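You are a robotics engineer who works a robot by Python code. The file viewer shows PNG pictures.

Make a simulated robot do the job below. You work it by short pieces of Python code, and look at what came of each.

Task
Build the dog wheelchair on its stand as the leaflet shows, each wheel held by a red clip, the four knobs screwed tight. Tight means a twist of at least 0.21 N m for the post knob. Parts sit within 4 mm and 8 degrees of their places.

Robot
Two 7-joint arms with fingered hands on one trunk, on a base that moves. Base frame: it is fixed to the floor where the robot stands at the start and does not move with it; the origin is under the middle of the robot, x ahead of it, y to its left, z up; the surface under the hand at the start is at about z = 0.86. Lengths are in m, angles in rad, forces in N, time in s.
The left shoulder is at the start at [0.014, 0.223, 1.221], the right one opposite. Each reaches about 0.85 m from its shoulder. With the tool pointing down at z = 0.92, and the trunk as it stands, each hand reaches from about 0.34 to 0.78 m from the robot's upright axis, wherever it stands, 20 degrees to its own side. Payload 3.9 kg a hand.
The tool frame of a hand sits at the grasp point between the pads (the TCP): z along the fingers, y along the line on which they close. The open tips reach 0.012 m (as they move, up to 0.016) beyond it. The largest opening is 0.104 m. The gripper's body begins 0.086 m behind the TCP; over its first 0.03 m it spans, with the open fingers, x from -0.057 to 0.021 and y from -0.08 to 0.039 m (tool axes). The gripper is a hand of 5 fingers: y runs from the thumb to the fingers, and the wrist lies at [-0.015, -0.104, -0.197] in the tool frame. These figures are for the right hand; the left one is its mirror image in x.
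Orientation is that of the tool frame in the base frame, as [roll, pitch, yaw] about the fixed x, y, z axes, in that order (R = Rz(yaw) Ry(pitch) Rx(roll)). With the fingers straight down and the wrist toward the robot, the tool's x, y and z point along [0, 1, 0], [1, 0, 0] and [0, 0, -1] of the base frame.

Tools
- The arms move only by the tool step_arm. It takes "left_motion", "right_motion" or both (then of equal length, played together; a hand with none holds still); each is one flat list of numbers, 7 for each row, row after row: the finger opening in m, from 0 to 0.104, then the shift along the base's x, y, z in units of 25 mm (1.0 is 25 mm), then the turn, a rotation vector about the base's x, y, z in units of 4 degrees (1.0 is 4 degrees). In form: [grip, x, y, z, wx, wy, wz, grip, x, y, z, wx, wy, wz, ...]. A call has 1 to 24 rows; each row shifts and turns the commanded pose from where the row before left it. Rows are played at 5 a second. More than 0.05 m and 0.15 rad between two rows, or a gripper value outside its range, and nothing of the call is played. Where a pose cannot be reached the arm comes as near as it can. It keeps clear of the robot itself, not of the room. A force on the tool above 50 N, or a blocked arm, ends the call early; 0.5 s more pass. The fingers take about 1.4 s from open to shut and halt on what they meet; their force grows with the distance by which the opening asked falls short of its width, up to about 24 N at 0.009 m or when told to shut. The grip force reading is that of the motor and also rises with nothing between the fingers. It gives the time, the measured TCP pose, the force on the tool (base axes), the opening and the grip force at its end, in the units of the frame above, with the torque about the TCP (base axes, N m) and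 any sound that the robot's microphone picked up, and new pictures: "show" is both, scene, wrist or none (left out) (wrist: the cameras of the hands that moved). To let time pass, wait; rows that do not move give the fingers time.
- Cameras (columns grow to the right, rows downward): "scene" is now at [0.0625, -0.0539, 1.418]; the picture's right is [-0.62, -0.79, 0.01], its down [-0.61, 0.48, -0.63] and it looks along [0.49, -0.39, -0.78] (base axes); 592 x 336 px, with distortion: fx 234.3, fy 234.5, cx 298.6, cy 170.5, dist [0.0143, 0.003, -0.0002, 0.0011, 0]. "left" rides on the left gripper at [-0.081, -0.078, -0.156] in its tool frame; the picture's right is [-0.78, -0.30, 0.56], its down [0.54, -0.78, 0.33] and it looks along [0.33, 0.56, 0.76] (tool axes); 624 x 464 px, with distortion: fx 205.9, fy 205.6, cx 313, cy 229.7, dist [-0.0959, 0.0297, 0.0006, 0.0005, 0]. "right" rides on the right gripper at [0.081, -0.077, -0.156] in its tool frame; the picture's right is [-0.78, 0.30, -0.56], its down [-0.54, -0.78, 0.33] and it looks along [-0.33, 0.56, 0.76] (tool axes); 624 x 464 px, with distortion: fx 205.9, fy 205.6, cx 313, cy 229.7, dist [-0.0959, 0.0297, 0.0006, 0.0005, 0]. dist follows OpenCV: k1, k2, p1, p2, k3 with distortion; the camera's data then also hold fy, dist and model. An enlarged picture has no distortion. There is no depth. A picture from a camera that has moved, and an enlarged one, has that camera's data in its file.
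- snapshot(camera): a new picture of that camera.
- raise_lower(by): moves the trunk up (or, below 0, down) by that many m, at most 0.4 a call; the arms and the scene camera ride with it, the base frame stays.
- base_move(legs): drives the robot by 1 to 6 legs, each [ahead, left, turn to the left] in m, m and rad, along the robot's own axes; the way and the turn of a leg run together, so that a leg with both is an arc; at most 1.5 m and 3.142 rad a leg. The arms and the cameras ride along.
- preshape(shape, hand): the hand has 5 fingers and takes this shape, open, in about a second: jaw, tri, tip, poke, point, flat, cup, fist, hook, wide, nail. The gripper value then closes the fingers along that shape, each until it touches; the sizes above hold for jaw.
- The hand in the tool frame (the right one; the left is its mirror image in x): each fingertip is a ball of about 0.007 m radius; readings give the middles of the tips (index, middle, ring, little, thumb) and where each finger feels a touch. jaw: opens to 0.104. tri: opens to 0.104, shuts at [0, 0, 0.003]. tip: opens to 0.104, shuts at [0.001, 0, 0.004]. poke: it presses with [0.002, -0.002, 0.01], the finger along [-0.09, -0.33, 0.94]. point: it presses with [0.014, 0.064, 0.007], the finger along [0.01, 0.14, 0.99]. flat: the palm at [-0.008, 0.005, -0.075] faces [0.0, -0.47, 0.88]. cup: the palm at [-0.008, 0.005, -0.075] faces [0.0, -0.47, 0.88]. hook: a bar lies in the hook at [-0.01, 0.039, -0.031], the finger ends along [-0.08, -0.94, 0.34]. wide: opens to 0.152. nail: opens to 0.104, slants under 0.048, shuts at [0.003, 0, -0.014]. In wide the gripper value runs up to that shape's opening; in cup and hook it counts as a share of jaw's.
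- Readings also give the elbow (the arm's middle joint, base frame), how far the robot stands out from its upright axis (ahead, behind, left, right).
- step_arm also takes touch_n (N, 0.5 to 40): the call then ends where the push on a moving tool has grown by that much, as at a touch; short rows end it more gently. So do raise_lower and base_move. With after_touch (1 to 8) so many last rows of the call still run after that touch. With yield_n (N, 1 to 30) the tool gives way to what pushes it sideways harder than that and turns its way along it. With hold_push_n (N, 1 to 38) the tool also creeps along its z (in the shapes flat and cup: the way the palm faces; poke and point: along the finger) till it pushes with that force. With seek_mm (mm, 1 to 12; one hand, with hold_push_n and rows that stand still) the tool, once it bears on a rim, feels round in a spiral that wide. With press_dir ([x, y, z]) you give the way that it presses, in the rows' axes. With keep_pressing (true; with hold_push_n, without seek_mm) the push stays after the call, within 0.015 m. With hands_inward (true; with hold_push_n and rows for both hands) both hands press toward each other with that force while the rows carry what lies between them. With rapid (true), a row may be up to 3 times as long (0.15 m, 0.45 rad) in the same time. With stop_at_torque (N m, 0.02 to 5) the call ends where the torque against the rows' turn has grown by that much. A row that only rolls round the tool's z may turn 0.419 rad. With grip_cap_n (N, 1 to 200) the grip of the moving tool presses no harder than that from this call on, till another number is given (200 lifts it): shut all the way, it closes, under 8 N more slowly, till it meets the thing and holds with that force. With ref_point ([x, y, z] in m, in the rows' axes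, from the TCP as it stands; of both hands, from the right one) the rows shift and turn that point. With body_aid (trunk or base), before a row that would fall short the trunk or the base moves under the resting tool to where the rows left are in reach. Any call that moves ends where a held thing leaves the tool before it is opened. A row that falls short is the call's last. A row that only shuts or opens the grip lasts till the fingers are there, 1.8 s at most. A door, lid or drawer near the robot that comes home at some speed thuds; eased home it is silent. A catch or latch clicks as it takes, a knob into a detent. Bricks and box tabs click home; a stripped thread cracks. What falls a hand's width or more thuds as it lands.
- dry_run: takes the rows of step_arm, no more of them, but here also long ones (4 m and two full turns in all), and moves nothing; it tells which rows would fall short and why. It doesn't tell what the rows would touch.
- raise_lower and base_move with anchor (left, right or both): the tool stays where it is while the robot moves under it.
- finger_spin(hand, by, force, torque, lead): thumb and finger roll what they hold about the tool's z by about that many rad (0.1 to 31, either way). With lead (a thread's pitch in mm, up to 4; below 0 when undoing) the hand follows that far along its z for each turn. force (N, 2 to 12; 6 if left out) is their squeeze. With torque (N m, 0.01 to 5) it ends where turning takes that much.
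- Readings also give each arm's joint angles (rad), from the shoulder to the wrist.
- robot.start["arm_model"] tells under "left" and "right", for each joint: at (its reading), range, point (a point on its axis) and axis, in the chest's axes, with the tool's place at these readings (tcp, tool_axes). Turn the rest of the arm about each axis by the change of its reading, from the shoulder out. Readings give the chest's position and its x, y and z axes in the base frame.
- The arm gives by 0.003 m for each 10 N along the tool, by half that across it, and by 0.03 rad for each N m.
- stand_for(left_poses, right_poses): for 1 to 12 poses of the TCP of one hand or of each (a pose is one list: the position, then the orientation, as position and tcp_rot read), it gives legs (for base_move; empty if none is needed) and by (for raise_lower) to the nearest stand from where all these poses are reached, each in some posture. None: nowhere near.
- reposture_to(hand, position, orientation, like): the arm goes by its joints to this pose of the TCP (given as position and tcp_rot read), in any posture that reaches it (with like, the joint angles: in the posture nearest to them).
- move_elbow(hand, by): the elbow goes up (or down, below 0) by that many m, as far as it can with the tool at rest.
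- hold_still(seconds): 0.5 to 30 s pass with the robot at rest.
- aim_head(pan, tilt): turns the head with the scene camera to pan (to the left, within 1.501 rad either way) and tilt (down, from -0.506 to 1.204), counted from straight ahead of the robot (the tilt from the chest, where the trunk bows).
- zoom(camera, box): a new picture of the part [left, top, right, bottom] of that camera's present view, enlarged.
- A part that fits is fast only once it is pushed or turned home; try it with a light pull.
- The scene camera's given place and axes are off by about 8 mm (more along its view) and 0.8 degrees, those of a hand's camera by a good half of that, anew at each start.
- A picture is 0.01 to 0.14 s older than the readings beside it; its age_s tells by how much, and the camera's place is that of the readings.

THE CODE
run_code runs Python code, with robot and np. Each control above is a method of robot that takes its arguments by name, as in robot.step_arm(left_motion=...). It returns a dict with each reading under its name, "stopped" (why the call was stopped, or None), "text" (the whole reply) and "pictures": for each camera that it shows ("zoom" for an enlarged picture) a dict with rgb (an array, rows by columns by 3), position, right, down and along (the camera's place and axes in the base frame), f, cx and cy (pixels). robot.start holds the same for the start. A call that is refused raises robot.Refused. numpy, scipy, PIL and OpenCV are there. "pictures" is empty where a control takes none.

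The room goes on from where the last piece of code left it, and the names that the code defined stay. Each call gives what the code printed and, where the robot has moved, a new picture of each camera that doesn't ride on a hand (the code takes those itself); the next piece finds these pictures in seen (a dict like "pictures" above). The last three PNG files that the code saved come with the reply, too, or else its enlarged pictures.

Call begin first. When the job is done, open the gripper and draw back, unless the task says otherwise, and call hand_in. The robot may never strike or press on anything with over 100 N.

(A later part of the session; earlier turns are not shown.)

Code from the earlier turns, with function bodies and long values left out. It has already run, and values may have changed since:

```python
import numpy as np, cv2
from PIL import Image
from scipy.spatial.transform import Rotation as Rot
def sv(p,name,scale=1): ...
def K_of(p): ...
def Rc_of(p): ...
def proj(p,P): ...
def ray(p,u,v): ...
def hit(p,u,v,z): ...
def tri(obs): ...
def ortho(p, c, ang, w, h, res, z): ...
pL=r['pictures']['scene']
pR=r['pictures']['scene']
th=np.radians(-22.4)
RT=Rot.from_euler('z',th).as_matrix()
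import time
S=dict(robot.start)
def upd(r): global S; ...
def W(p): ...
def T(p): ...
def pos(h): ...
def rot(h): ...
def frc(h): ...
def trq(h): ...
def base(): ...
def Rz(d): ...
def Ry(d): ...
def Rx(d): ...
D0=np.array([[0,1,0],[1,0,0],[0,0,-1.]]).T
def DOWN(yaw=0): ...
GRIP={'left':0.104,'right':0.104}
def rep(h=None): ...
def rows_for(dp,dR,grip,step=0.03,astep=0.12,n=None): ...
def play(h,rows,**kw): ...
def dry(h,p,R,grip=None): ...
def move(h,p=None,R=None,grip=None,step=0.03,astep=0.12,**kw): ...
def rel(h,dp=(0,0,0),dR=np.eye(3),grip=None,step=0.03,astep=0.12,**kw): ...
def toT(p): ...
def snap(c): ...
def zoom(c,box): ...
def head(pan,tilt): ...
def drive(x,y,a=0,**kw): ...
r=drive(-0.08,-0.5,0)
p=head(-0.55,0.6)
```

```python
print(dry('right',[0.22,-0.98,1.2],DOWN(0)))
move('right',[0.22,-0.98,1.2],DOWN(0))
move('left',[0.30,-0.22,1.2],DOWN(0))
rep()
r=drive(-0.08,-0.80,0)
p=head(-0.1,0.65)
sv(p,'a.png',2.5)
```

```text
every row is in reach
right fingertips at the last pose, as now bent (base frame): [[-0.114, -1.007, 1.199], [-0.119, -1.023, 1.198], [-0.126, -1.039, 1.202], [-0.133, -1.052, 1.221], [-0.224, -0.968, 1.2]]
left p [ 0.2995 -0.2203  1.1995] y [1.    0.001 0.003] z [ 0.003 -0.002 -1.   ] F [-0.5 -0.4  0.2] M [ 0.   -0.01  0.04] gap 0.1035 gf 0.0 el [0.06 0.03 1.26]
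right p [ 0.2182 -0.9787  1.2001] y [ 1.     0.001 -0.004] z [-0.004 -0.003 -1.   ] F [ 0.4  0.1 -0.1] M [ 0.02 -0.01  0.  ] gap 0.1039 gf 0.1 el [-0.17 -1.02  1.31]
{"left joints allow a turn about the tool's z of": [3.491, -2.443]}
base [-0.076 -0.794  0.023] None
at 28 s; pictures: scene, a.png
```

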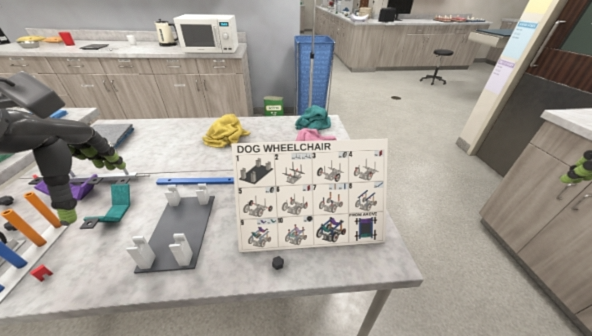

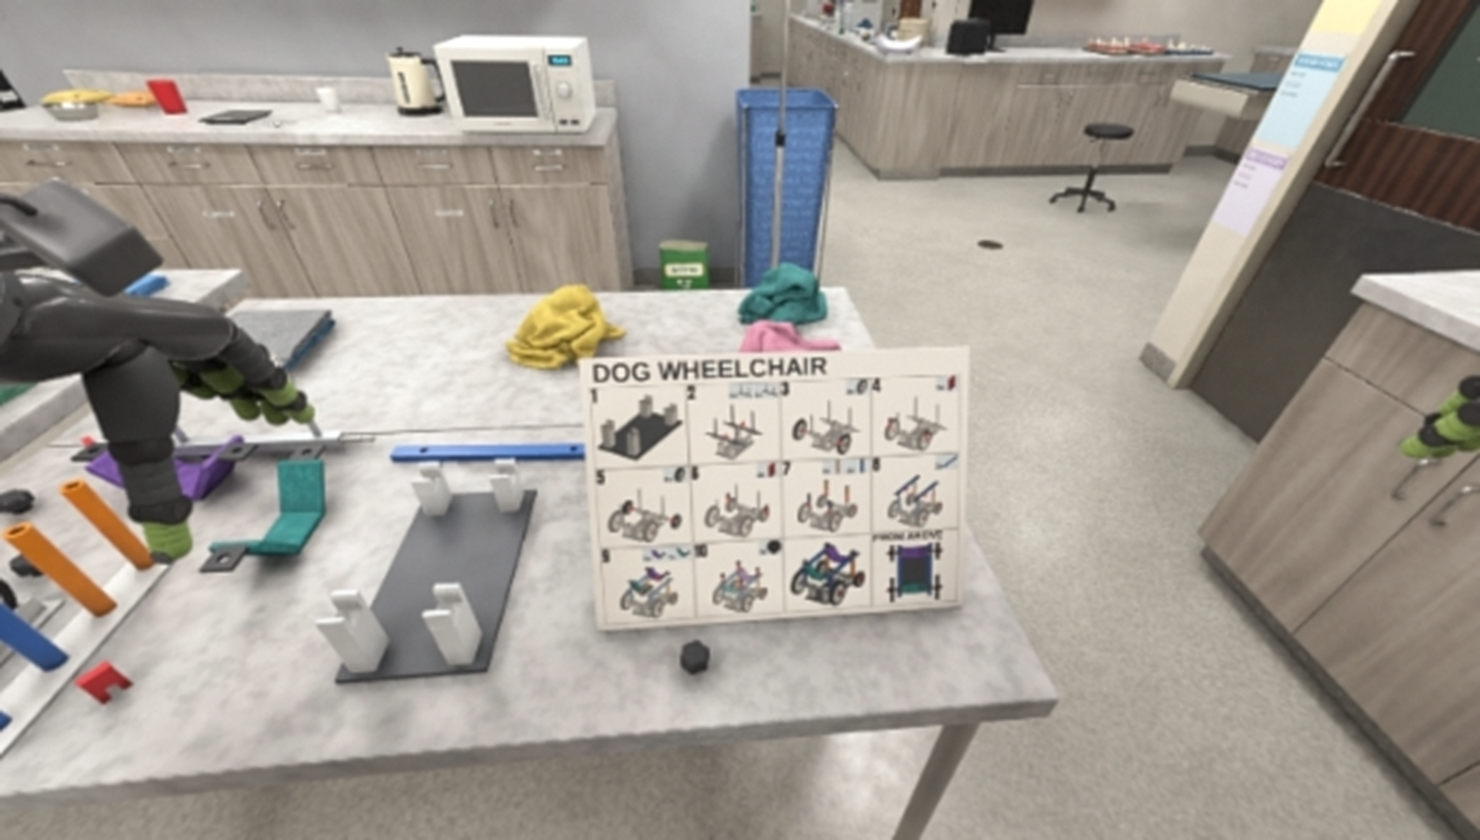

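```python
out=[]
for j,y in enumerate([168,200,230]):
    row=[]
    for x in [274,348]:
        z=zoom('scene',[x-42,y-22,x+42,y+22]); row.append(z['rgb'])
    print(row[0].shape, z['f'])
    sv(np.hstack(row),f'r{j}.png',1.5)
```

```text
(335, 592, 3) 1656.9
(335, 592, 3) 1656.9
(335, 592, 3) 1656.9
at 28 s; pictures: r0.png, r1.png, r2.png
```

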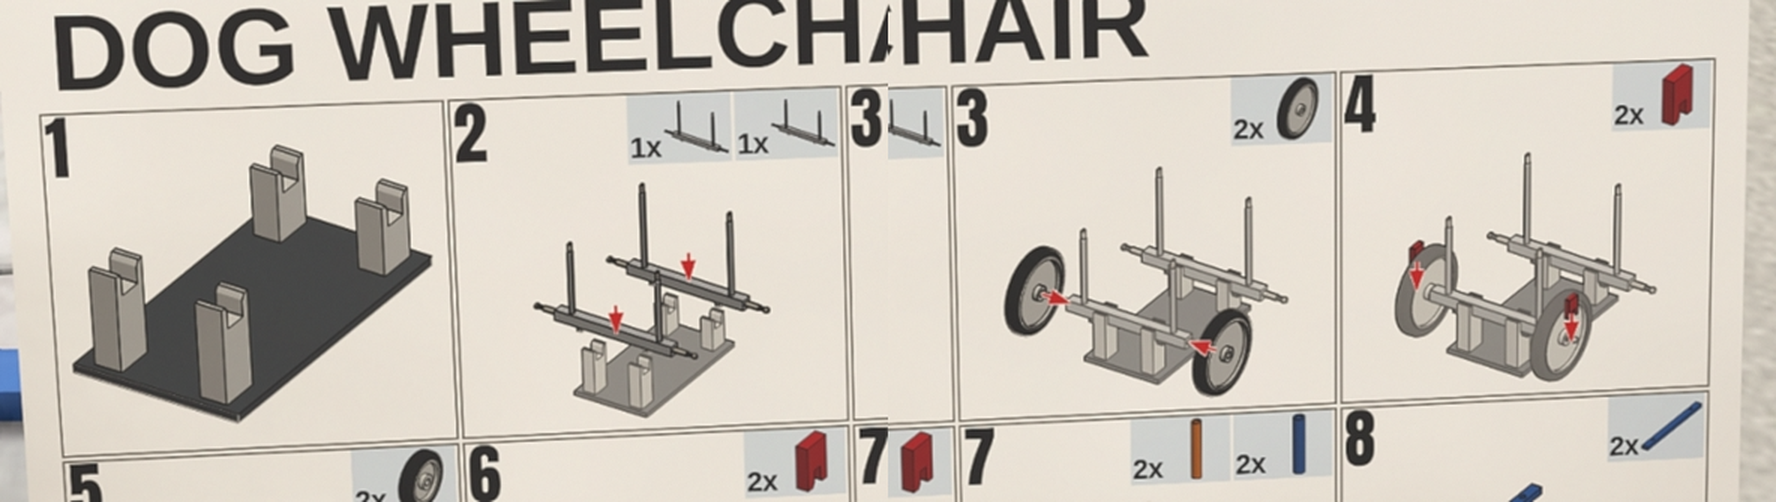

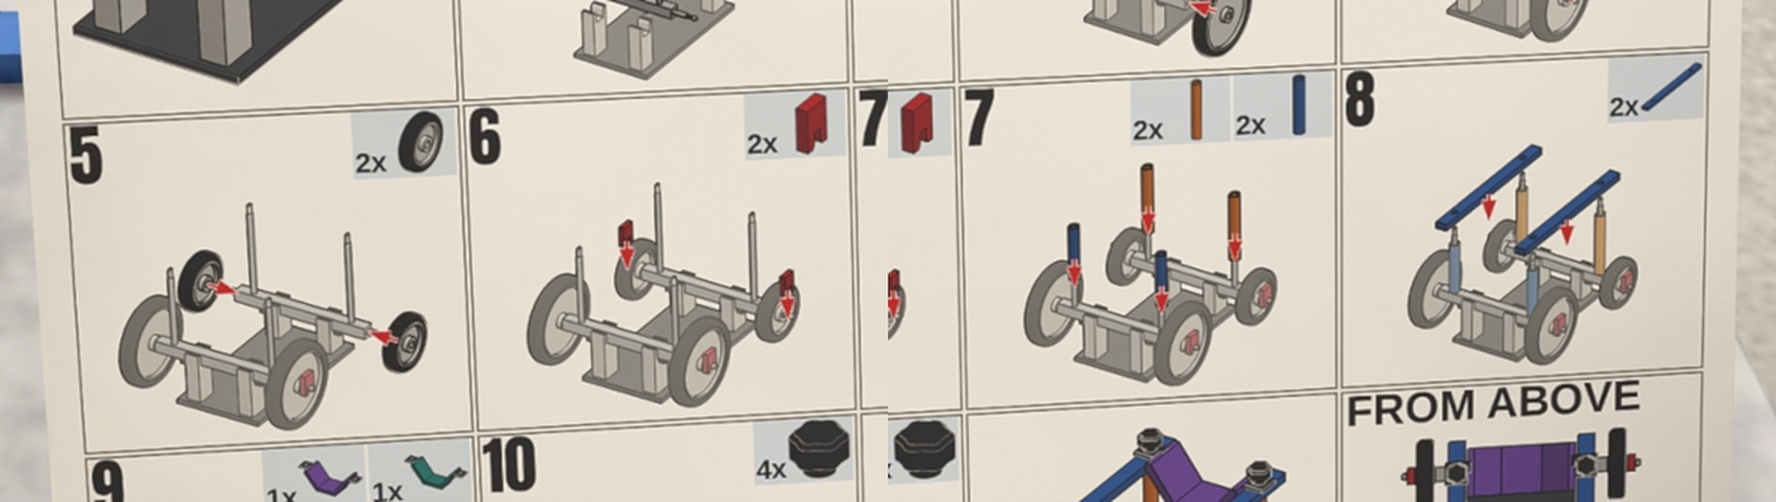

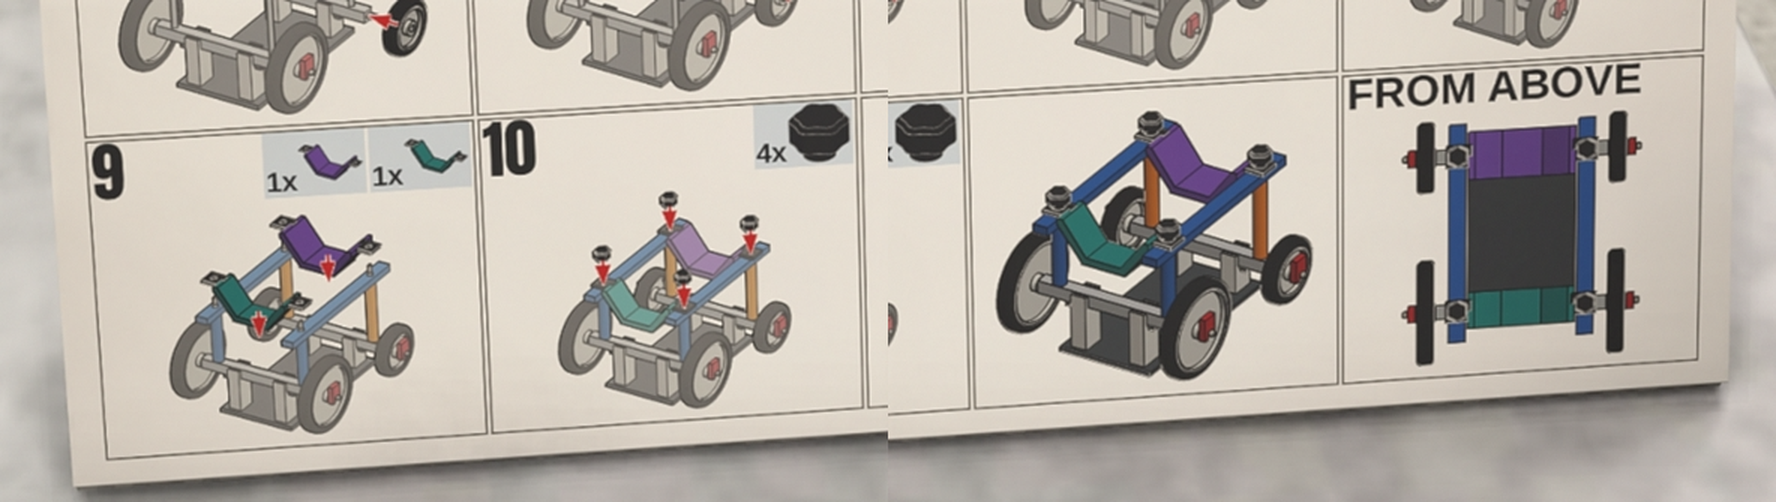

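```python
PIC={}
PIC['s1']=p
for nm,(u,v) in dict(bl=(600,630),br=(965,605),knob=(695,660),tr=(1056,700),te=(0,795)).items(): print(nm,hit(p,u/2.5,v/2.5,0.86).round(3))
r=upd(robot.raise_lower(by=-0.1)); rep(); print(S['chest position'],S['chest axes'])
r=drive(-0.02,-0.85,0)
p=head(0,0.6); PIC['s2']=p
sv(p,'a.png',2.5)
```

```text
bl [ 0.403 -0.672  0.86 ]
br [ 0.403 -1.092  0.86 ]
knob [ 0.359 -0.778  0.86 ]
tr [ 0.288 -1.141  0.86 ]
te [ 0.286 -0.168  0.86 ]
left p [ 0.2941 -0.5186  1.102 ] y [ 1.     0.009 -0.001] z [-0.001 -0.003 -1.   ] F [-0.6  0.6  0.5] M [ 0.01  0.   -0.02] gap 0.1035 gf 0.1 el [ 0.1  -0.28  1.11]
right p [ 0.2236 -1.2766  1.1019] y [1.    0.012 0.001] z [ 0.001 -0.002 -1.   ] F [0.1 0.3 0. ] M [ 0.01 -0.03  0.  ] gap 0.1039 gf 0.0 el [-0.17 -1.31  1.21]
[-0.3825, -0.7049, 1.1221] [[0.9285, -0.3619, -0.0836], [0.3632, 0.9317, 0.0006], [0.0777, -0.0309, 0.9965]]
base [-0.022 -0.852 -0.006] None
at 33 s; pictures: scene, a.png
```

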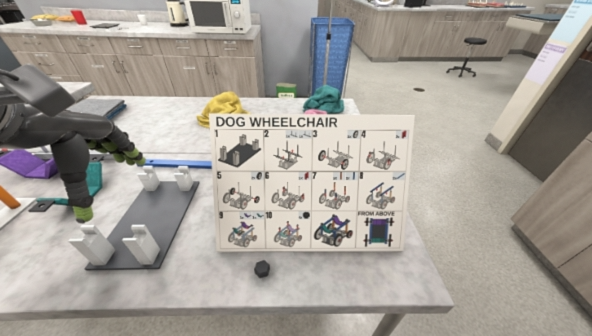

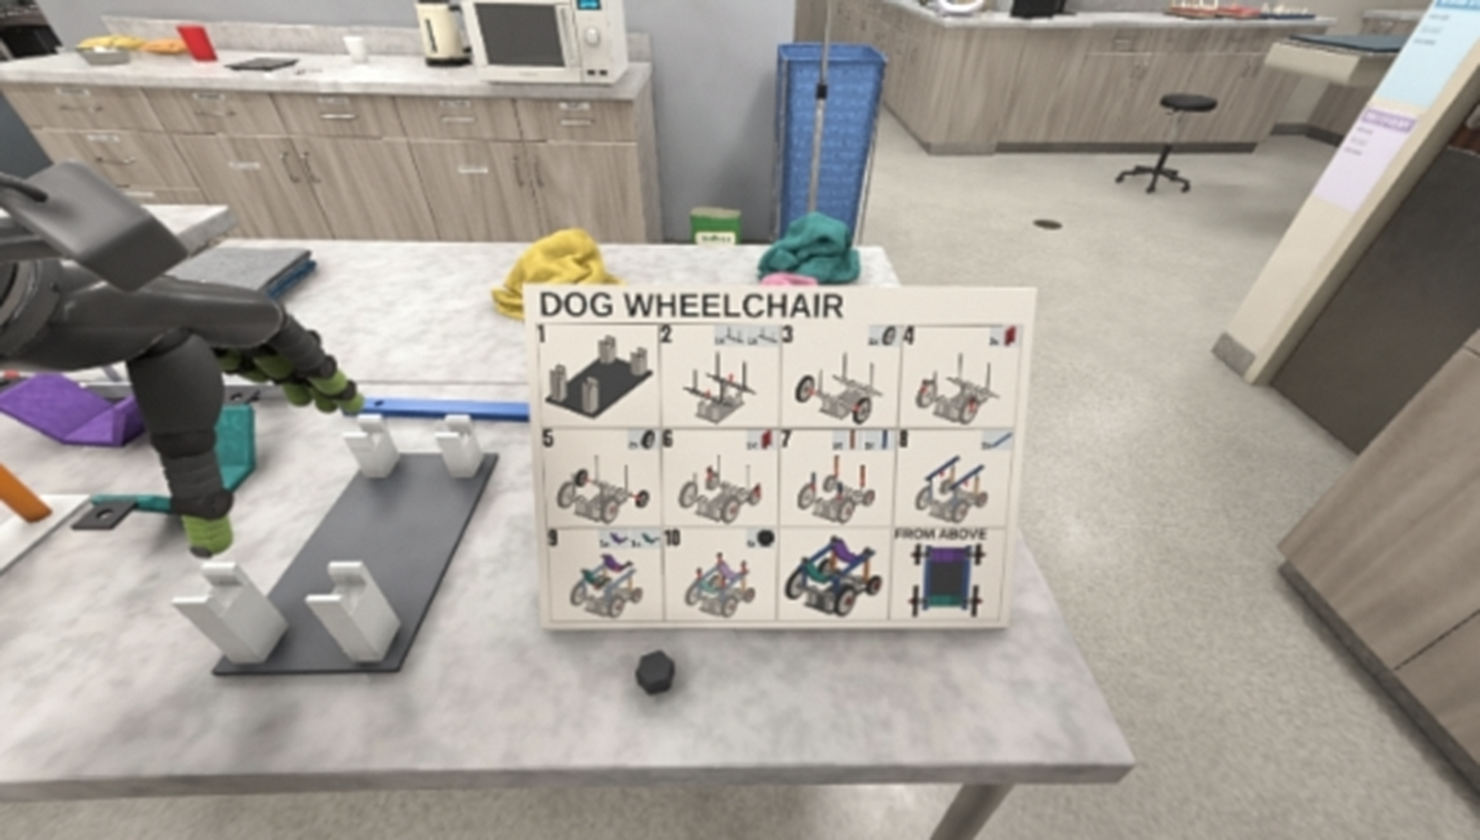

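```python
def panel(x,y):
    z=zoom('scene',[x-40,y-22,x+40,y+22]); return z['rgb'][:,100:492]
cs={2:(288,150),3:(336,150),4:(384,150),5:(240,191),6:(288,191),8:(382,191),9:(242,229),11:(334,229),12:(378,229)}
P={k:panel(*v) for k,v in cs.items()}
sv(np.hstack([P[2],P[4]]),'r0.png',2.2)
sv(np.hstack([P[5],P[8]]),'r1.png',2.2)
sv(np.hstack([P[11],P[12]]),'r2.png',2.2)
s1,s2=PIC['s1'],PIC['s2']
for nm,a,b in [('tl',(579,358),(524,284)),('tr',(968,346),(1036,288)),('bl',(600,630),(543,628)),('br',(965,605),(1008,628)),('st',(337,681),(214,672))]:
    print(nm,tri([(s1,a[0]/2.5,a[1]/2.5),(s2,b[0]/2.5,b[1]/2.5)]), hit(s2,b[0]/2.5,b[1]/2.5,0.86))
```

```text
tl (array([ 0.55645255, -0.67182331,  1.1211832 ]), [0.010876951700962319, 0.013933262209823315]) [ 1.1017768  -0.45236566  0.86      ]
tr (array([ 0.55685713, -1.0947641 ,  1.11578342]), [0.19263150404399654, 0.26204425804280707]) [ 1.07769698 -1.37629707  0.86      ]
bl (array([ 0.39621857, -0.67469685,  0.87117308]), [0.09363149726553856, 0.11667324740040715]) [ 0.40345282 -0.67030126  0.86      ]
br (array([ 0.38974259, -1.08083196,  0.87973921]), [0.37550948432409476, 0.4974445007426634]) [ 0.40154453 -1.08949775  0.86      ]
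st (array([ 0.35933169, -0.41666635,  0.87196658]), [0.07332560878640552, 0.0909777752443485]) [ 0.36603353 -0.40529315  0.86      ]
at 33 s; pictures: r0.png, r1.png, r2.png
```

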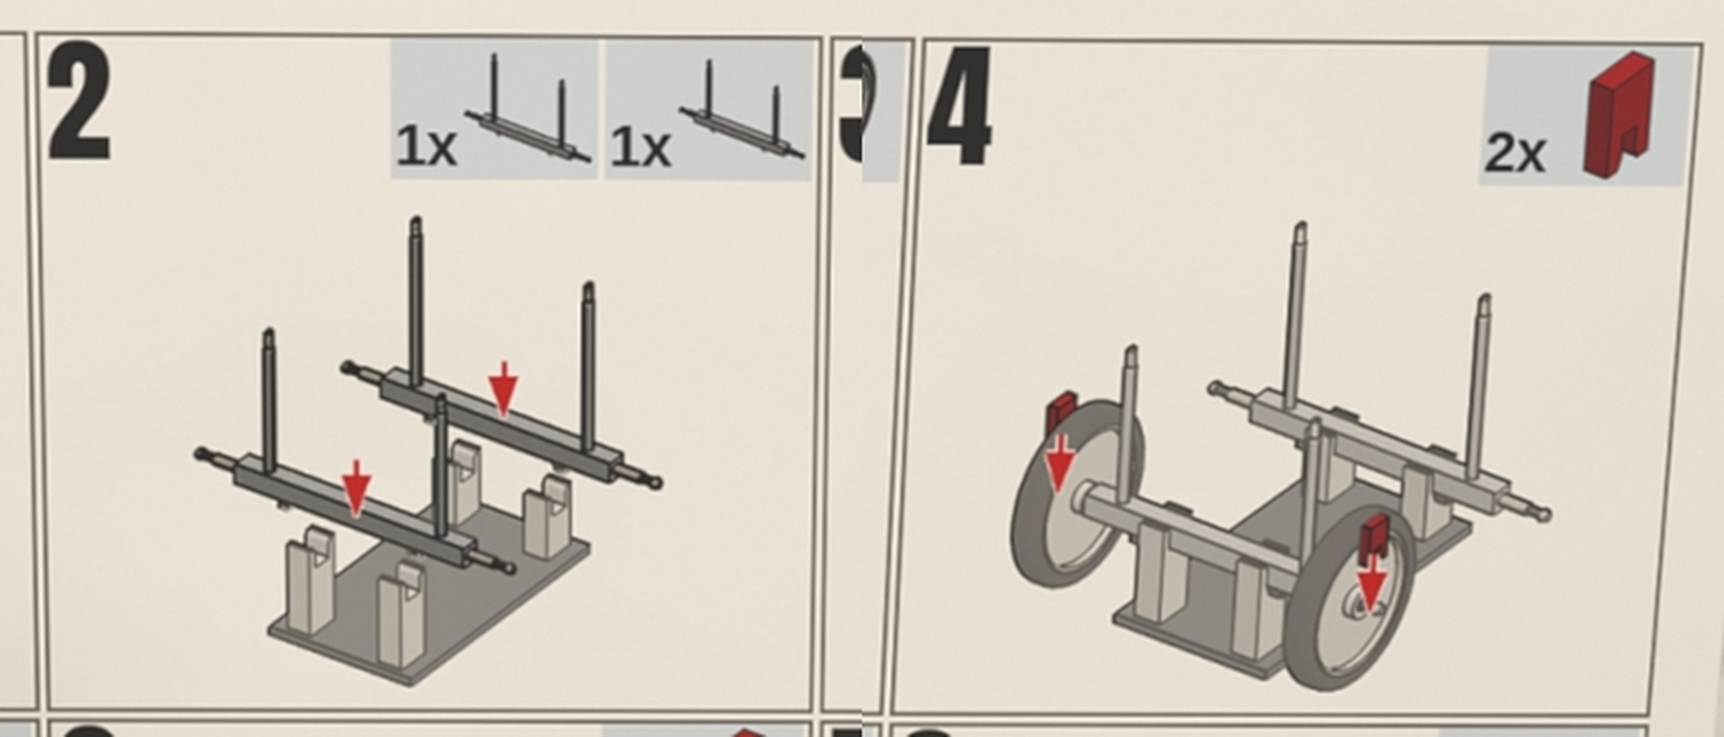

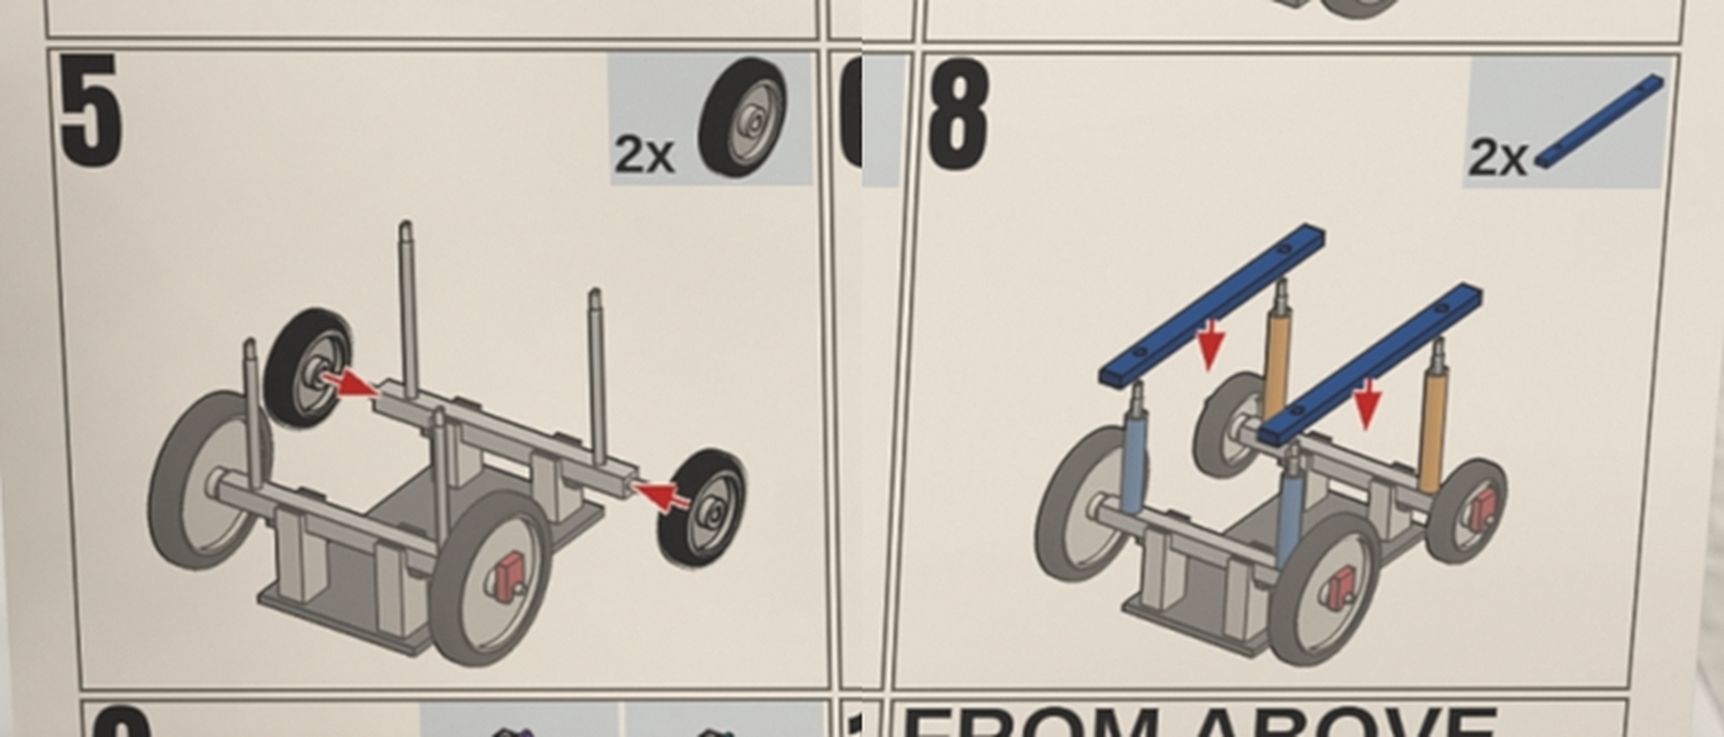

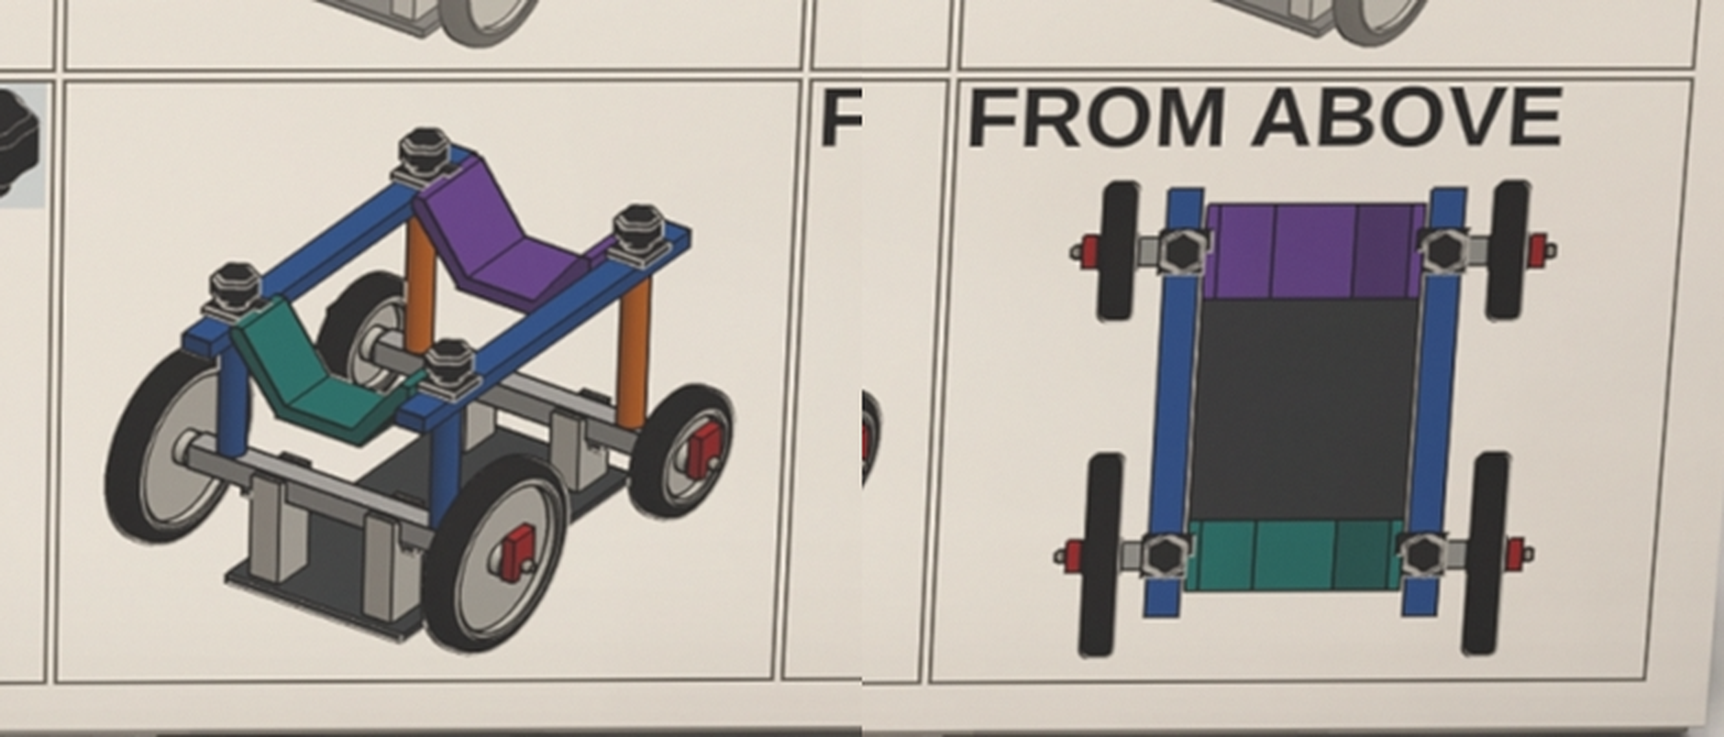

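```python
r=upd(robot.raise_lower(by=0.155)); rep(); print(S['trunk travel left (down, up)'])
r=drive(-0.02,-0.48,0)
rep()
p=head(0,0.85); PIC['s3']=p
sv(p,'a.png',2.5)
pr=snap('right'); sv(pr,'b.png',2)
```

```text
left p [ 0.358  -0.5819  1.2531] y [ 1.    -0.013  0.002] z [ 0.002 -0.    -1.   ] F [ 0.4  0.7 -0.3] M [0.   0.02 0.02] gap 0.1035 gf 0.0 el [ 0.17 -0.35  1.25]
right p [ 0.2676 -1.3384  1.2535] y [ 1.    -0.013  0.004] z [ 0.004 -0.    -1.   ] F [ 0.2  1.  -0.3] M [-0.03  0.01  0.05] gap 0.1039 gf 0.0 el [-0.12 -1.37  1.36]
{'right hand out of reach, approached as far as the arm can': 'row 1'}
[-0.391, 0.0]
base [-0.023 -0.487  0.007] None
left p [ 0.3542 -0.2131  1.2534] y [ 1.    -0.003 -0.   ] z [-0.     0.001 -1.   ] F [-0.5  0.1  0.4] M [ 0.02 -0.    0.01] gap 0.1035 gf 0.1 el [0.16 0.02 1.25]
right p [ 0.2705 -0.9718  1.2529] y [ 1.    -0.003  0.003] z [ 0.003  0.003 -1.   ] F [ 0.5 -0.7 -0.2] M [ 0.01  0.02 -0.04] gap 0.1039 gf 0.0 el [-0.12 -1.    1.36]
at 40 s; pictures: scene, a.png, b.png
```

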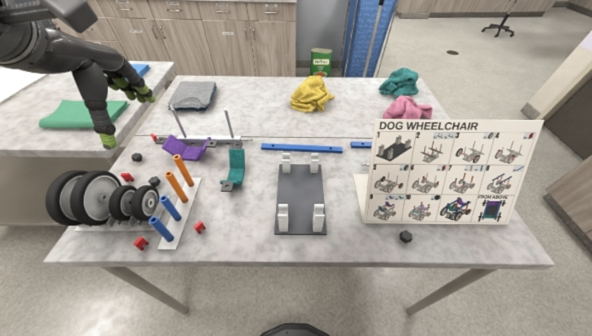

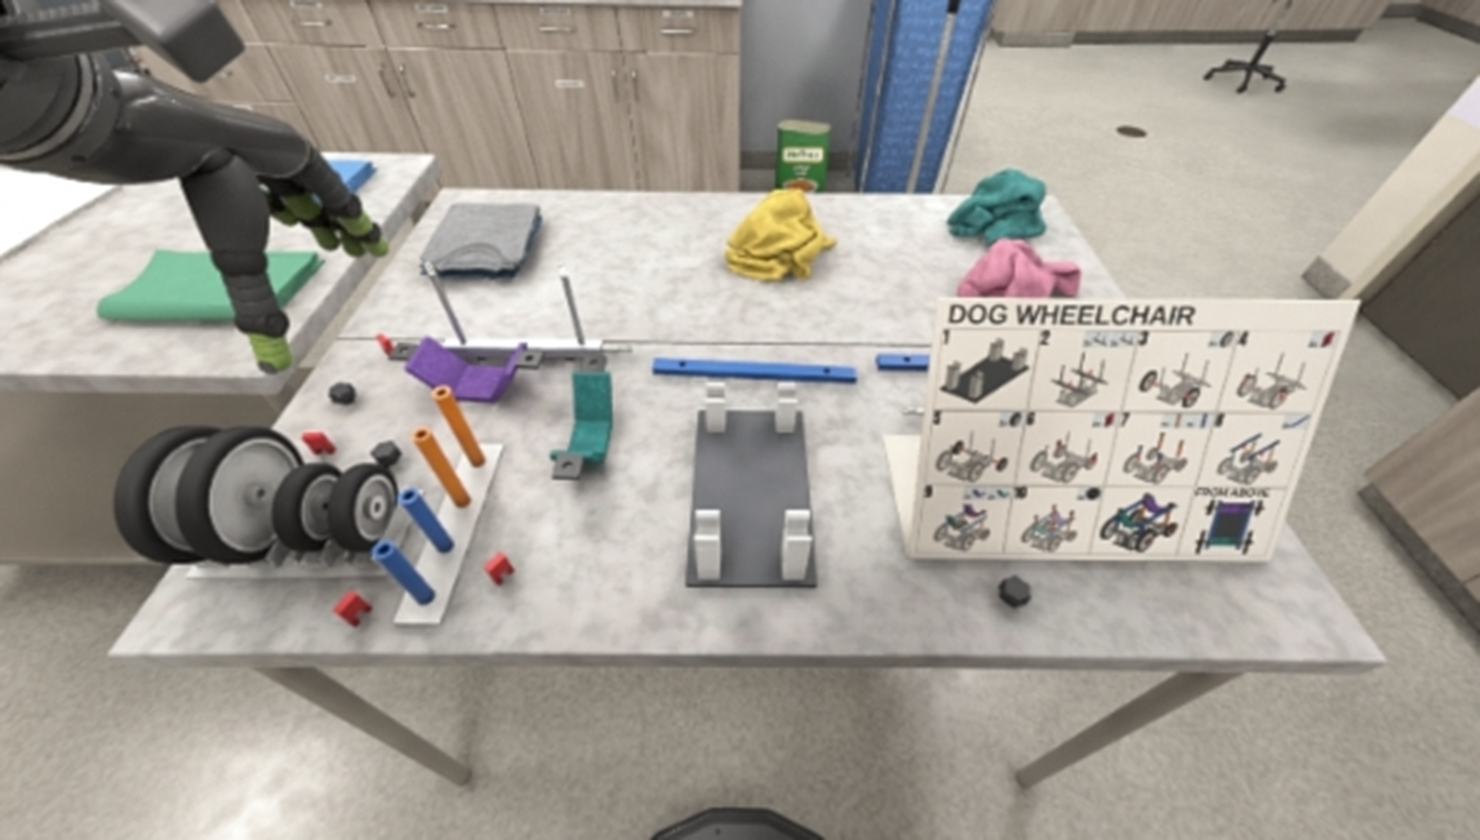

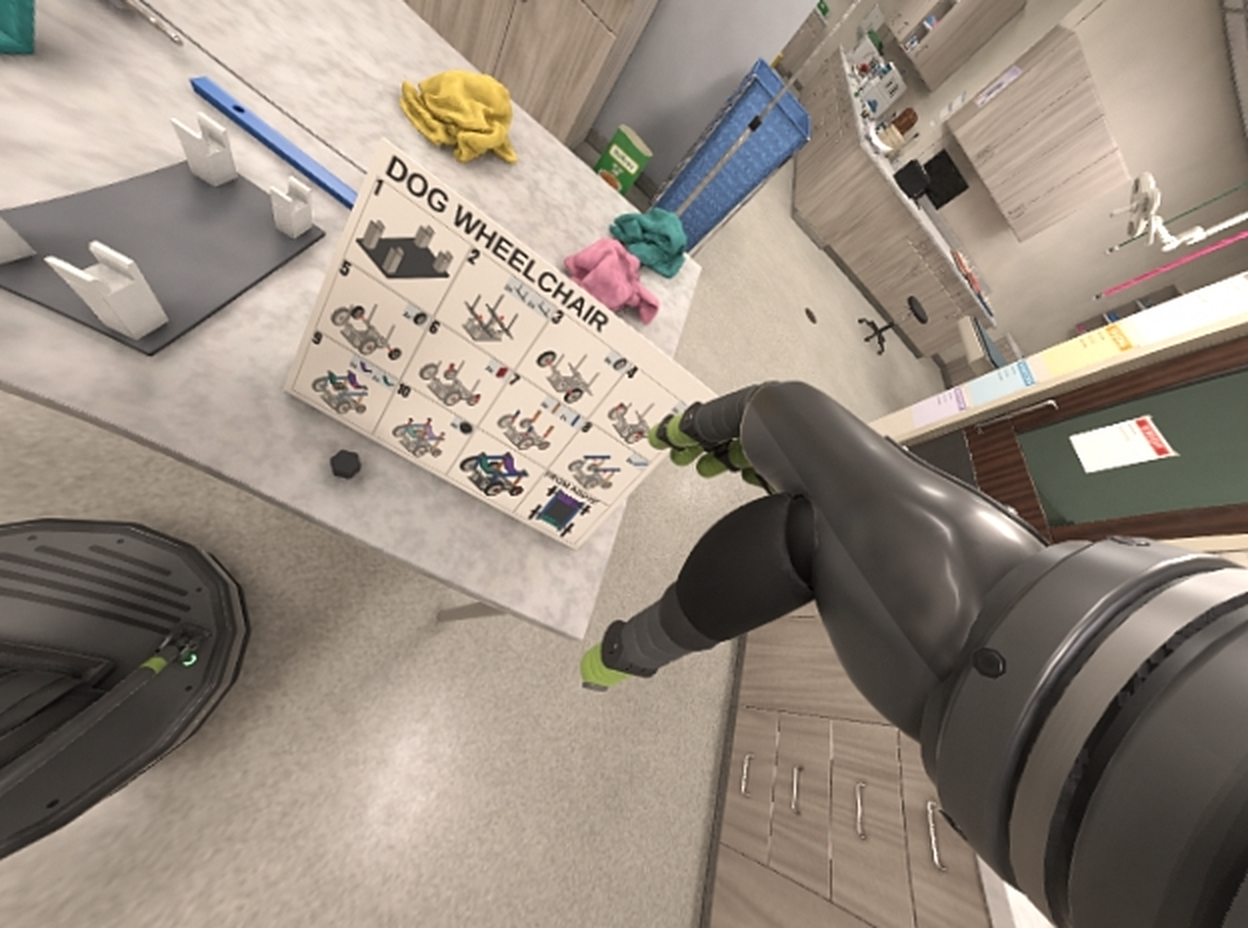

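```python
r=drive(0.03,-0.6,0)
print(dry('right',[0.72,-0.9,1.27],DOWN(0)))
move('right',[0.45,-0.95,1.28],DOWN(0))
move('right',[0.72,-0.9,1.27],DOWN(0)); rep()
pr=snap('right'); PIC['r1']=pr; sv(pr,'b.png',2)
```

```text
base [ 0.032 -0.599  0.004] None
every row is in reach
right fingertips at the last pose, as now bent (base frame): [[0.379, -1.121, 1.268], [0.373, -1.137, 1.267], [0.367, -1.153, 1.271], [0.359, -1.166, 1.29], [0.268, -1.082, 1.269]]
left p [ 0.4085 -0.3227  1.2539] y [ 1.    -0.003  0.004] z [ 0.004 -0.002 -1.   ] F [ 0.3  0.1 -0.4] M [-0.01 -0.01 -0.02] gap 0.1035 gf 0.0 el [ 0.22 -0.1   1.25]
right p [ 0.6957 -0.9028  1.2701] y [ 1.     0.005 -0.   ] z [-0.    -0.006 -1.   ] F [ 0.5  0.7 -0.1] M [ 0.03  0.01 -0.02] gap 0.1039 gf 0.0 el [ 0.3  -0.98  1.39]
{'right hand out of reach, approached as far as the arm can': 'row 10 (row 10: joint 1, 2 at its end (1 is at the shoulder); short by 0.024 m and 0.0 rad)', "right joints allow a turn about the tool's z of": [0.0, -0.175]}
at 47 s; pictures: scene, b.png
```

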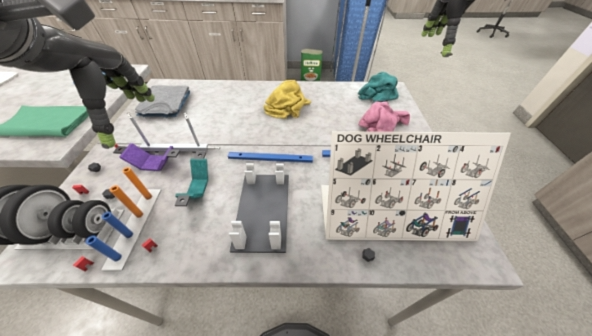

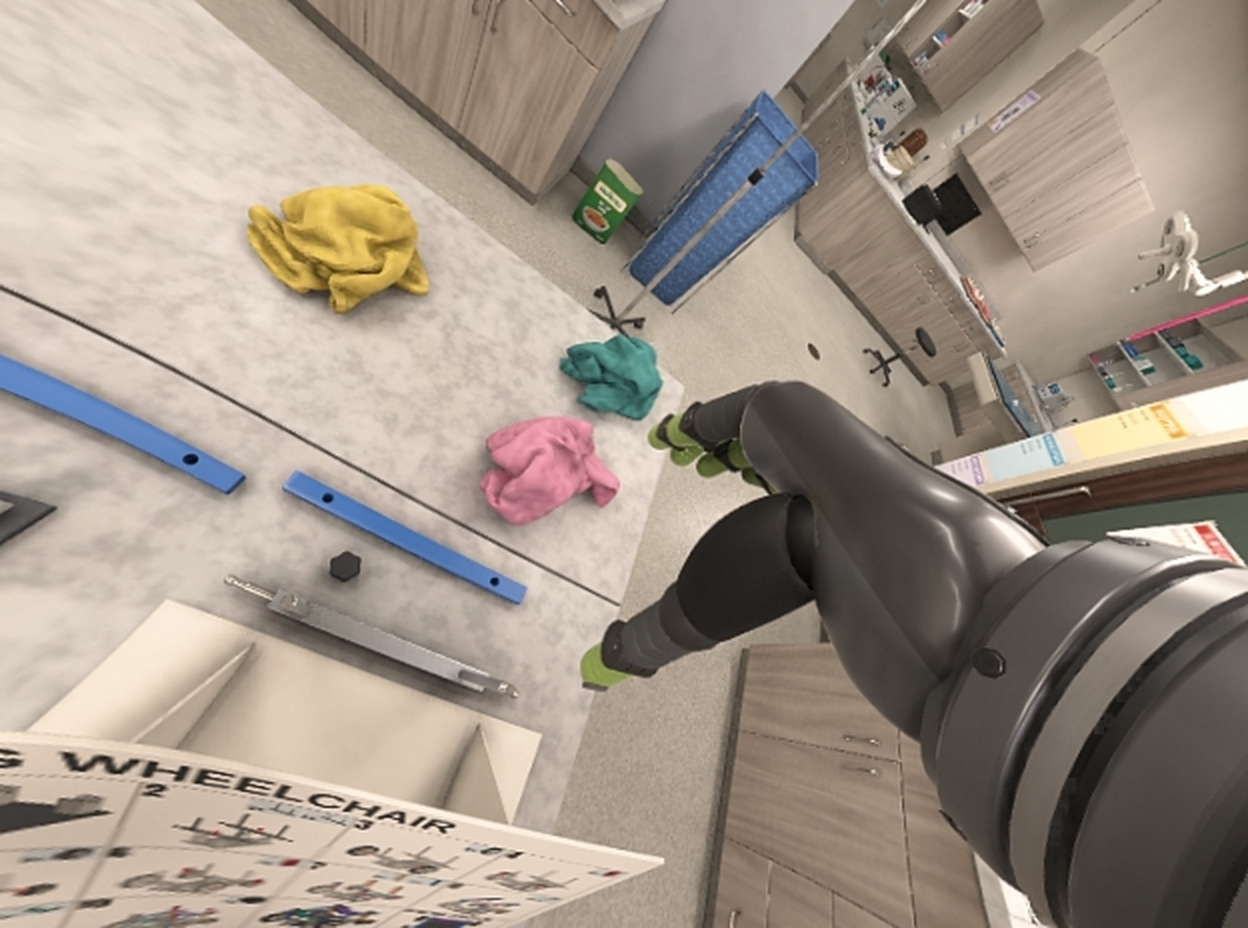

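```python
from PIL import ImageDraw
def grid_ortho(p,xr,yr,res,z,step=0.05,name=None):
    c=((xr[0]+xr[1])/2,(yr[0]+yr[1])/2)
    im=Image.fromarray(ortho(p,c,0,yr[1]-yr[0],xr[1]-xr[0],res,z)); d=ImageDraw.Draw(im)
    for x in np.arange(np.ceil(xr[0]/step)*step,xr[1],step):
        v=(xr[1]-x)/res; d.line([(0,v),(12,v)],fill=(255,0,0)); d.text((14,v-5),'%.2f'%x,fill=(255,0,0))
        for y in np.arange(np.ceil(yr[0]/step)*step,yr[1],step):
            u=(yr[1]-y)/res; d.line([(u-3,v),(u+3,v)],fill=(255,0,0)); d.line([(u,v-3),(u,v+3)],fill=(255,0,0))
    for y in np.arange(np.ceil(yr[0]/step)*step,yr[1],step):
        u=(yr[1]-y)/res; d.text((u-14,2),'%.2f'%y,fill=(255,0,0))
    if name: im.save(name)
    return np.array(im)
grid_ortho(pr,(0.5,0.9),(-1.2,-0.55),0.0005,0.875,name='a.png')
AM=robot.start['arm_model']
def chestT(St=None):
    St=St or S
    Rc=np.array(St['chest axes']).T; U,_,Vt=np.linalg.svd(Rc); Rc=U@Vt
    return T(St['chest position']),RT.T@Rc
def fk(h,q,ch=None):
    m=AM[h]; cp,cR=ch or chestT()
    R=np.eye(3);t=np.zeros(3);pts=[];axs=[]
    for i in range(7):
        a=np.array(m['axis'][i]);a/=np.linalg.norm(a);pt=np.array(m['point'][i])
        pts.append(cp+cR@(R@pt+t));axs.append(cR@R@a)
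        Ri=Rot.from_rotvec(a*(q[i]-m['at'][i])).as_matrix()
        t=R@(pt-Ri@pt)+t;R=R@Ri
    A=np.array(m['tool_axes']).T;U,_,Vt=np.linalg.svd(A);A=U@Vt
    return cp+cR@(R@np.array(m['tcp'])+t),cR@R@A,np.array(pts),np.array(axs)
for h in ['left','right']:
    a=fk(h,S[h+'_joint angles']);print(S[h+'_joint angles'],a[0]-pos(h),Rot.from_matrix(a[1]@rot(h).T).as_rotvec().round(3));print(a[2].round(3))
print(S['chest position'],chestT())
```

```text
[1.325, 1.026, -0.567, 2.201, 1.326, -1.95, 0.897] [ 0.00154297  0.00132355 -0.00156816] [ 0.001 -0.    -0.001]
[[ 0.043 -0.442  1.275]
 [ 0.042 -0.372  1.275]
 [ 0.091 -0.288  1.263]
 [ 0.218 -0.097  1.247]
 [ 0.257 -0.156  1.316]
 [ 0.305 -0.306  1.449]
 [ 0.338 -0.306  1.405]]
[-1.147, 2.559, 1.361, 0.873, 1.637, -1.197, 0.293] [0.00095095 0.00193433 0.00075487] [-0.002 -0.001  0.003]
[[ 0.045 -0.749  1.276]
 [ 0.045 -0.818  1.276]
 [ 0.12  -0.872  1.31 ]
 [ 0.307 -0.98   1.39 ]
 [ 0.401 -0.972  1.418]
 [ 0.592 -0.915  1.468]
 [ 0.625 -0.915  1.424]]
[-0.224, -0.5542, 1.2753] (array([ 0.00409089, -0.59774318,  1.2753    ]), array([[ 9.99980986e-01, -6.00935194e-03,  1.38408774e-03],
       [ 6.00883339e-03,  9.99981875e-01,  3.78500954e-04],
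       [-1.38633720e-03, -3.70177005e-04,  9.99998971e-01]]))
at 47 s; pictures: a.png
```

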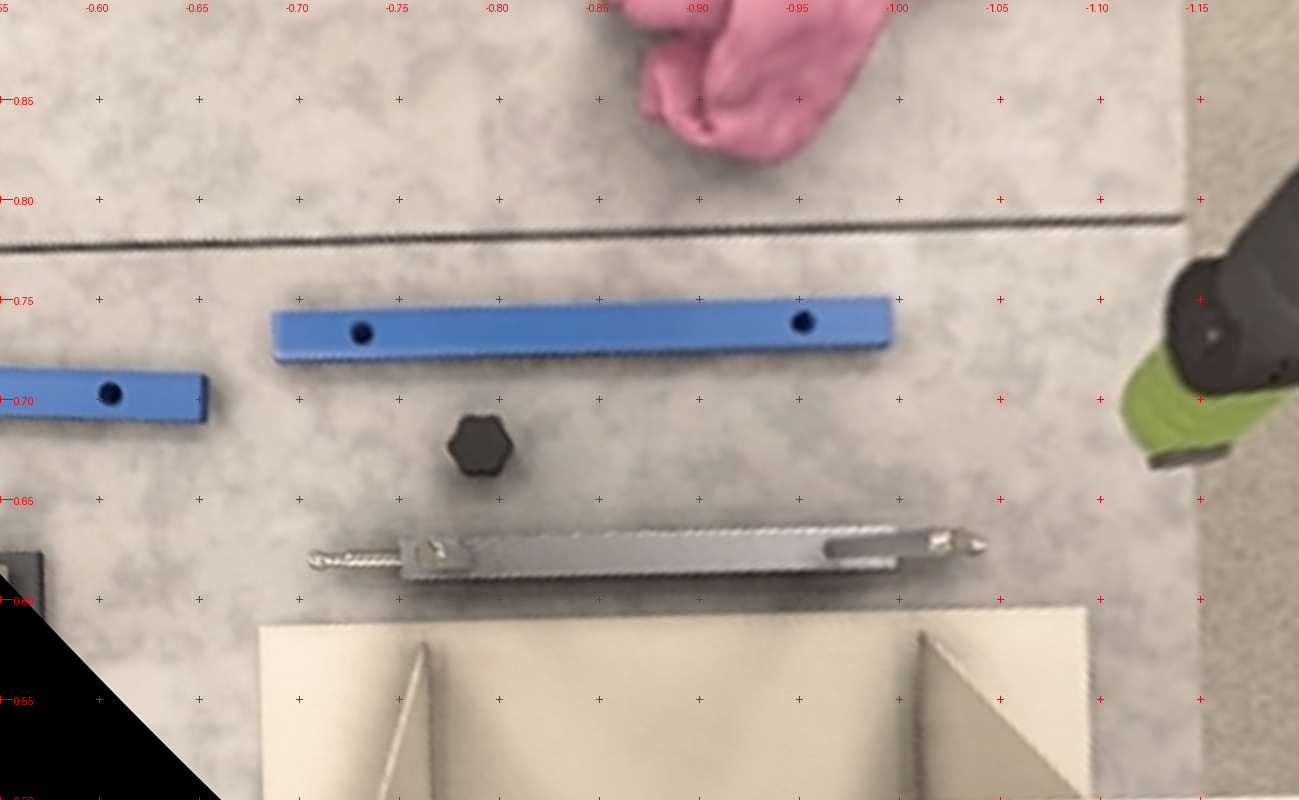

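```python
from scipy.optimize import least_squares
def chest_at(x,y,a,z=1.275):
    Rb=Rz(a); return np.array([x,y,z])+Rb@np.array([-0.027,0,0]),Rb
def lims(h): 
    r=np.array(AM[h]['range']); return r[:,0],r[:,1]
def fkfast(h,q,ch):
    return fk(h,q,ch)
def ik1(h,p,R,q0,ch,wreg=0.003,qref=None):
    lo,hi=lims(h); qref=q0 if qref is None else qref
    def f(q):
        a=fk(h,q,ch)
        return np.r_[a[0]-p,0.3*Rot.from_matrix(a[1]@R.T).as_rotvec(),wreg*(q-qref)]
    s=least_squares(f,np.clip(q0,lo+1e-3,hi-1e-3),bounds=(lo,hi),max_nfev=40,xtol=1e-4,ftol=1e-5)
    return s.x,np.linalg.norm(s.fun[:6])
QN=np.array([1.0,0.7,-0.4,1.5,1.2,-1.2,0.8])
def iks(h,p,R,ch=None,n=14,show=True,seed=0):
    ch=ch or chestT(); lo,hi=lims(h); rng=np.random.default_rng(seed); out=[]
    p=np.array(p,float)
    for i in range(n):
        q0=np.array([rng.uniform(0,1.8),rng.uniform(0,1.3),rng.uniform(-1.5,0.8),rng.uniform(0.8,2.2),rng.uniform(-2,2),rng.uniform(-1.8,1.8),rng.uniform(-2,2)])
        q,e=ik1(h,p,R,q0,ch,0.001)
        if e<0.002:
            a=fk(h,q,ch); out.append((float(np.min(np.minimum(q-lo,hi-q))),q,a[2][3],a[2][5]))
    out.sort(key=lambda t:-t[0])
    if show:
        for o in out[:8]: print('m %.2f'%o[0],o[1].round(2),'el',o[2].round(2),'wr',o[3].round(2))
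        if not out: print('none')
    return out
def repost(h,p,R,like=None):
    kw={} if like is None else dict(like=[float(x) for x in like])
    r=upd(robot.reposture_to(hand=h,position=[float(x) for x in W(p)],orientation=[float(x) for x in Rot.from_matrix(RT@R).as_euler('xyz')],**kw))
    rep(h); print(S[h+'_joint angles']); return r
move('right',[0.5,-0.75,1.25],DOWN(0)); rep('right'); print(S['right_joint angles'])
t=time.time()
o=iks('right',[0.5,-0.6,1.2],DOWN(0)); print(time.time()-t)
```

```text
right p [ 0.5004 -0.75    1.2492] y [ 1.    -0.002 -0.004] z [-0.004  0.001 -1.   ] F [-0.3 -0.6  0.4] M [-0.02 -0.03  0.  ] gap 0.1039 gf 0.1 el [ 0.23 -1.02  1.45]
{"right joints allow a turn about the tool's z of": [0.524, -2.094]}
[-0.799, 2.423, 1.161, 1.916, 1.55, -1.237, 1.187]
m 0.69 [ 2.16  0.32 -1.87  1.8  -1.7   1.27 -1.63] el [ 0.31 -0.9   1.45] wr [ 0.4  -0.62  1.4 ]
m 0.53 [ 1.96  0.36 -1.64  1.8   1.3  -1.48  1.47] el [ 0.34 -0.91  1.39] wr [ 0.4  -0.62  1.4 ]
m 0.39 [ 1.82  0.36 -1.47  1.8  -1.95  1.61 -1.72] el [ 0.35 -0.91  1.36] wr [ 0.4  -0.62  1.4 ]
m 0.27 [ 1.68  0.33 -1.31  1.8   1.09 -1.74  1.37] el [ 0.36 -0.9   1.32] wr [ 0.4  -0.62  1.4 ]
m 0.26 [ 2.52  0.12 -2.31  1.8   1.76 -0.84  1.5 ] el [ 0.25 -0.84  1.53] wr [ 0.4  -0.62  1.4 ]
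m 0.13 [ 1.54  0.28 -1.14  1.8   0.96 -1.87  1.29] el [ 0.36 -0.89  1.28] wr [ 0.4  -0.62  1.4 ]
m 0.11 [ 1.52  0.27 -1.12  1.8  -2.21  1.9  -1.87] el [ 0.37 -0.89  1.27] wr [ 0.4  -0.62  1.4 ]
m 0.00 [ 1.39  0.2  -0.97  1.8   0.79 -2.01  1.17] el [ 0.37 -0.87  1.23] wr [ 0.4  -0.62  1.4 ]
0.5780541896820068
at 49 s; pictures: scene
```

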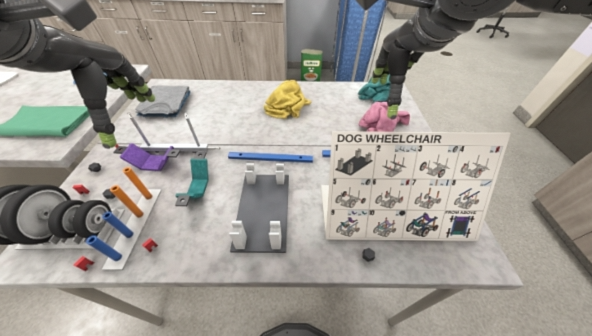

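```python
move('left',[0.36,-0.15,1.25],DOWN(0)); rep('left'); print(S['left_joint angles'])
r=repost('right',[0.5,-0.68,1.25],DOWN(0),like=[1.9,0.45,-1.55,1.8,1.3,-1.5,1.4]); print(r['text'])
```

```text
left p [ 0.3576 -0.1496  1.2502] y [ 1.    -0.003  0.004] z [ 0.004 -0.002 -1.   ] F [0.9 0.5 1.1] M [ 0.01 -0.01  0.01] gap 0.1035 gf 0.1 el [-0.01 -0.05  1.31]
{"left joints allow a turn about the tool's z of": [1.571, -0.698]}
[1.201, 1.765, -0.651, 2.047, 1.684, -1.414, 0.349]
Traceback (most recent call last):
  File "code16", line 2, in <module>
    r=repost('right',[0.5,-0.68,1.25],DOWN(0),like=[1.9,0.45,-1.55,1.8,1.3,-1.5,1.4]); print(r['text'])
  File "code15", line 32, in repost
    r=upd(robot.reposture_to(hand=h,position=[float(x) for x in W(p)],orientation=[float(x) for x in Rot.from_matrix(RT@R).as_euler('xyz')],**kw))
          ~~~~~~~~~~~~~~~~~~^^^^^^^^^^^^^^^^^^^^^^^^^^^^^^^^^^^^^^^^^^^^^^^^^^^^^^^^^^^^^^^^^^^^^^^^^^^^^^^^^^^^^^^^^^^^^^^^^^^^^^^^^^^^^^^^^^^^^
Refused: it found no way there; nothing moved
at 52 s; pictures: scene
```

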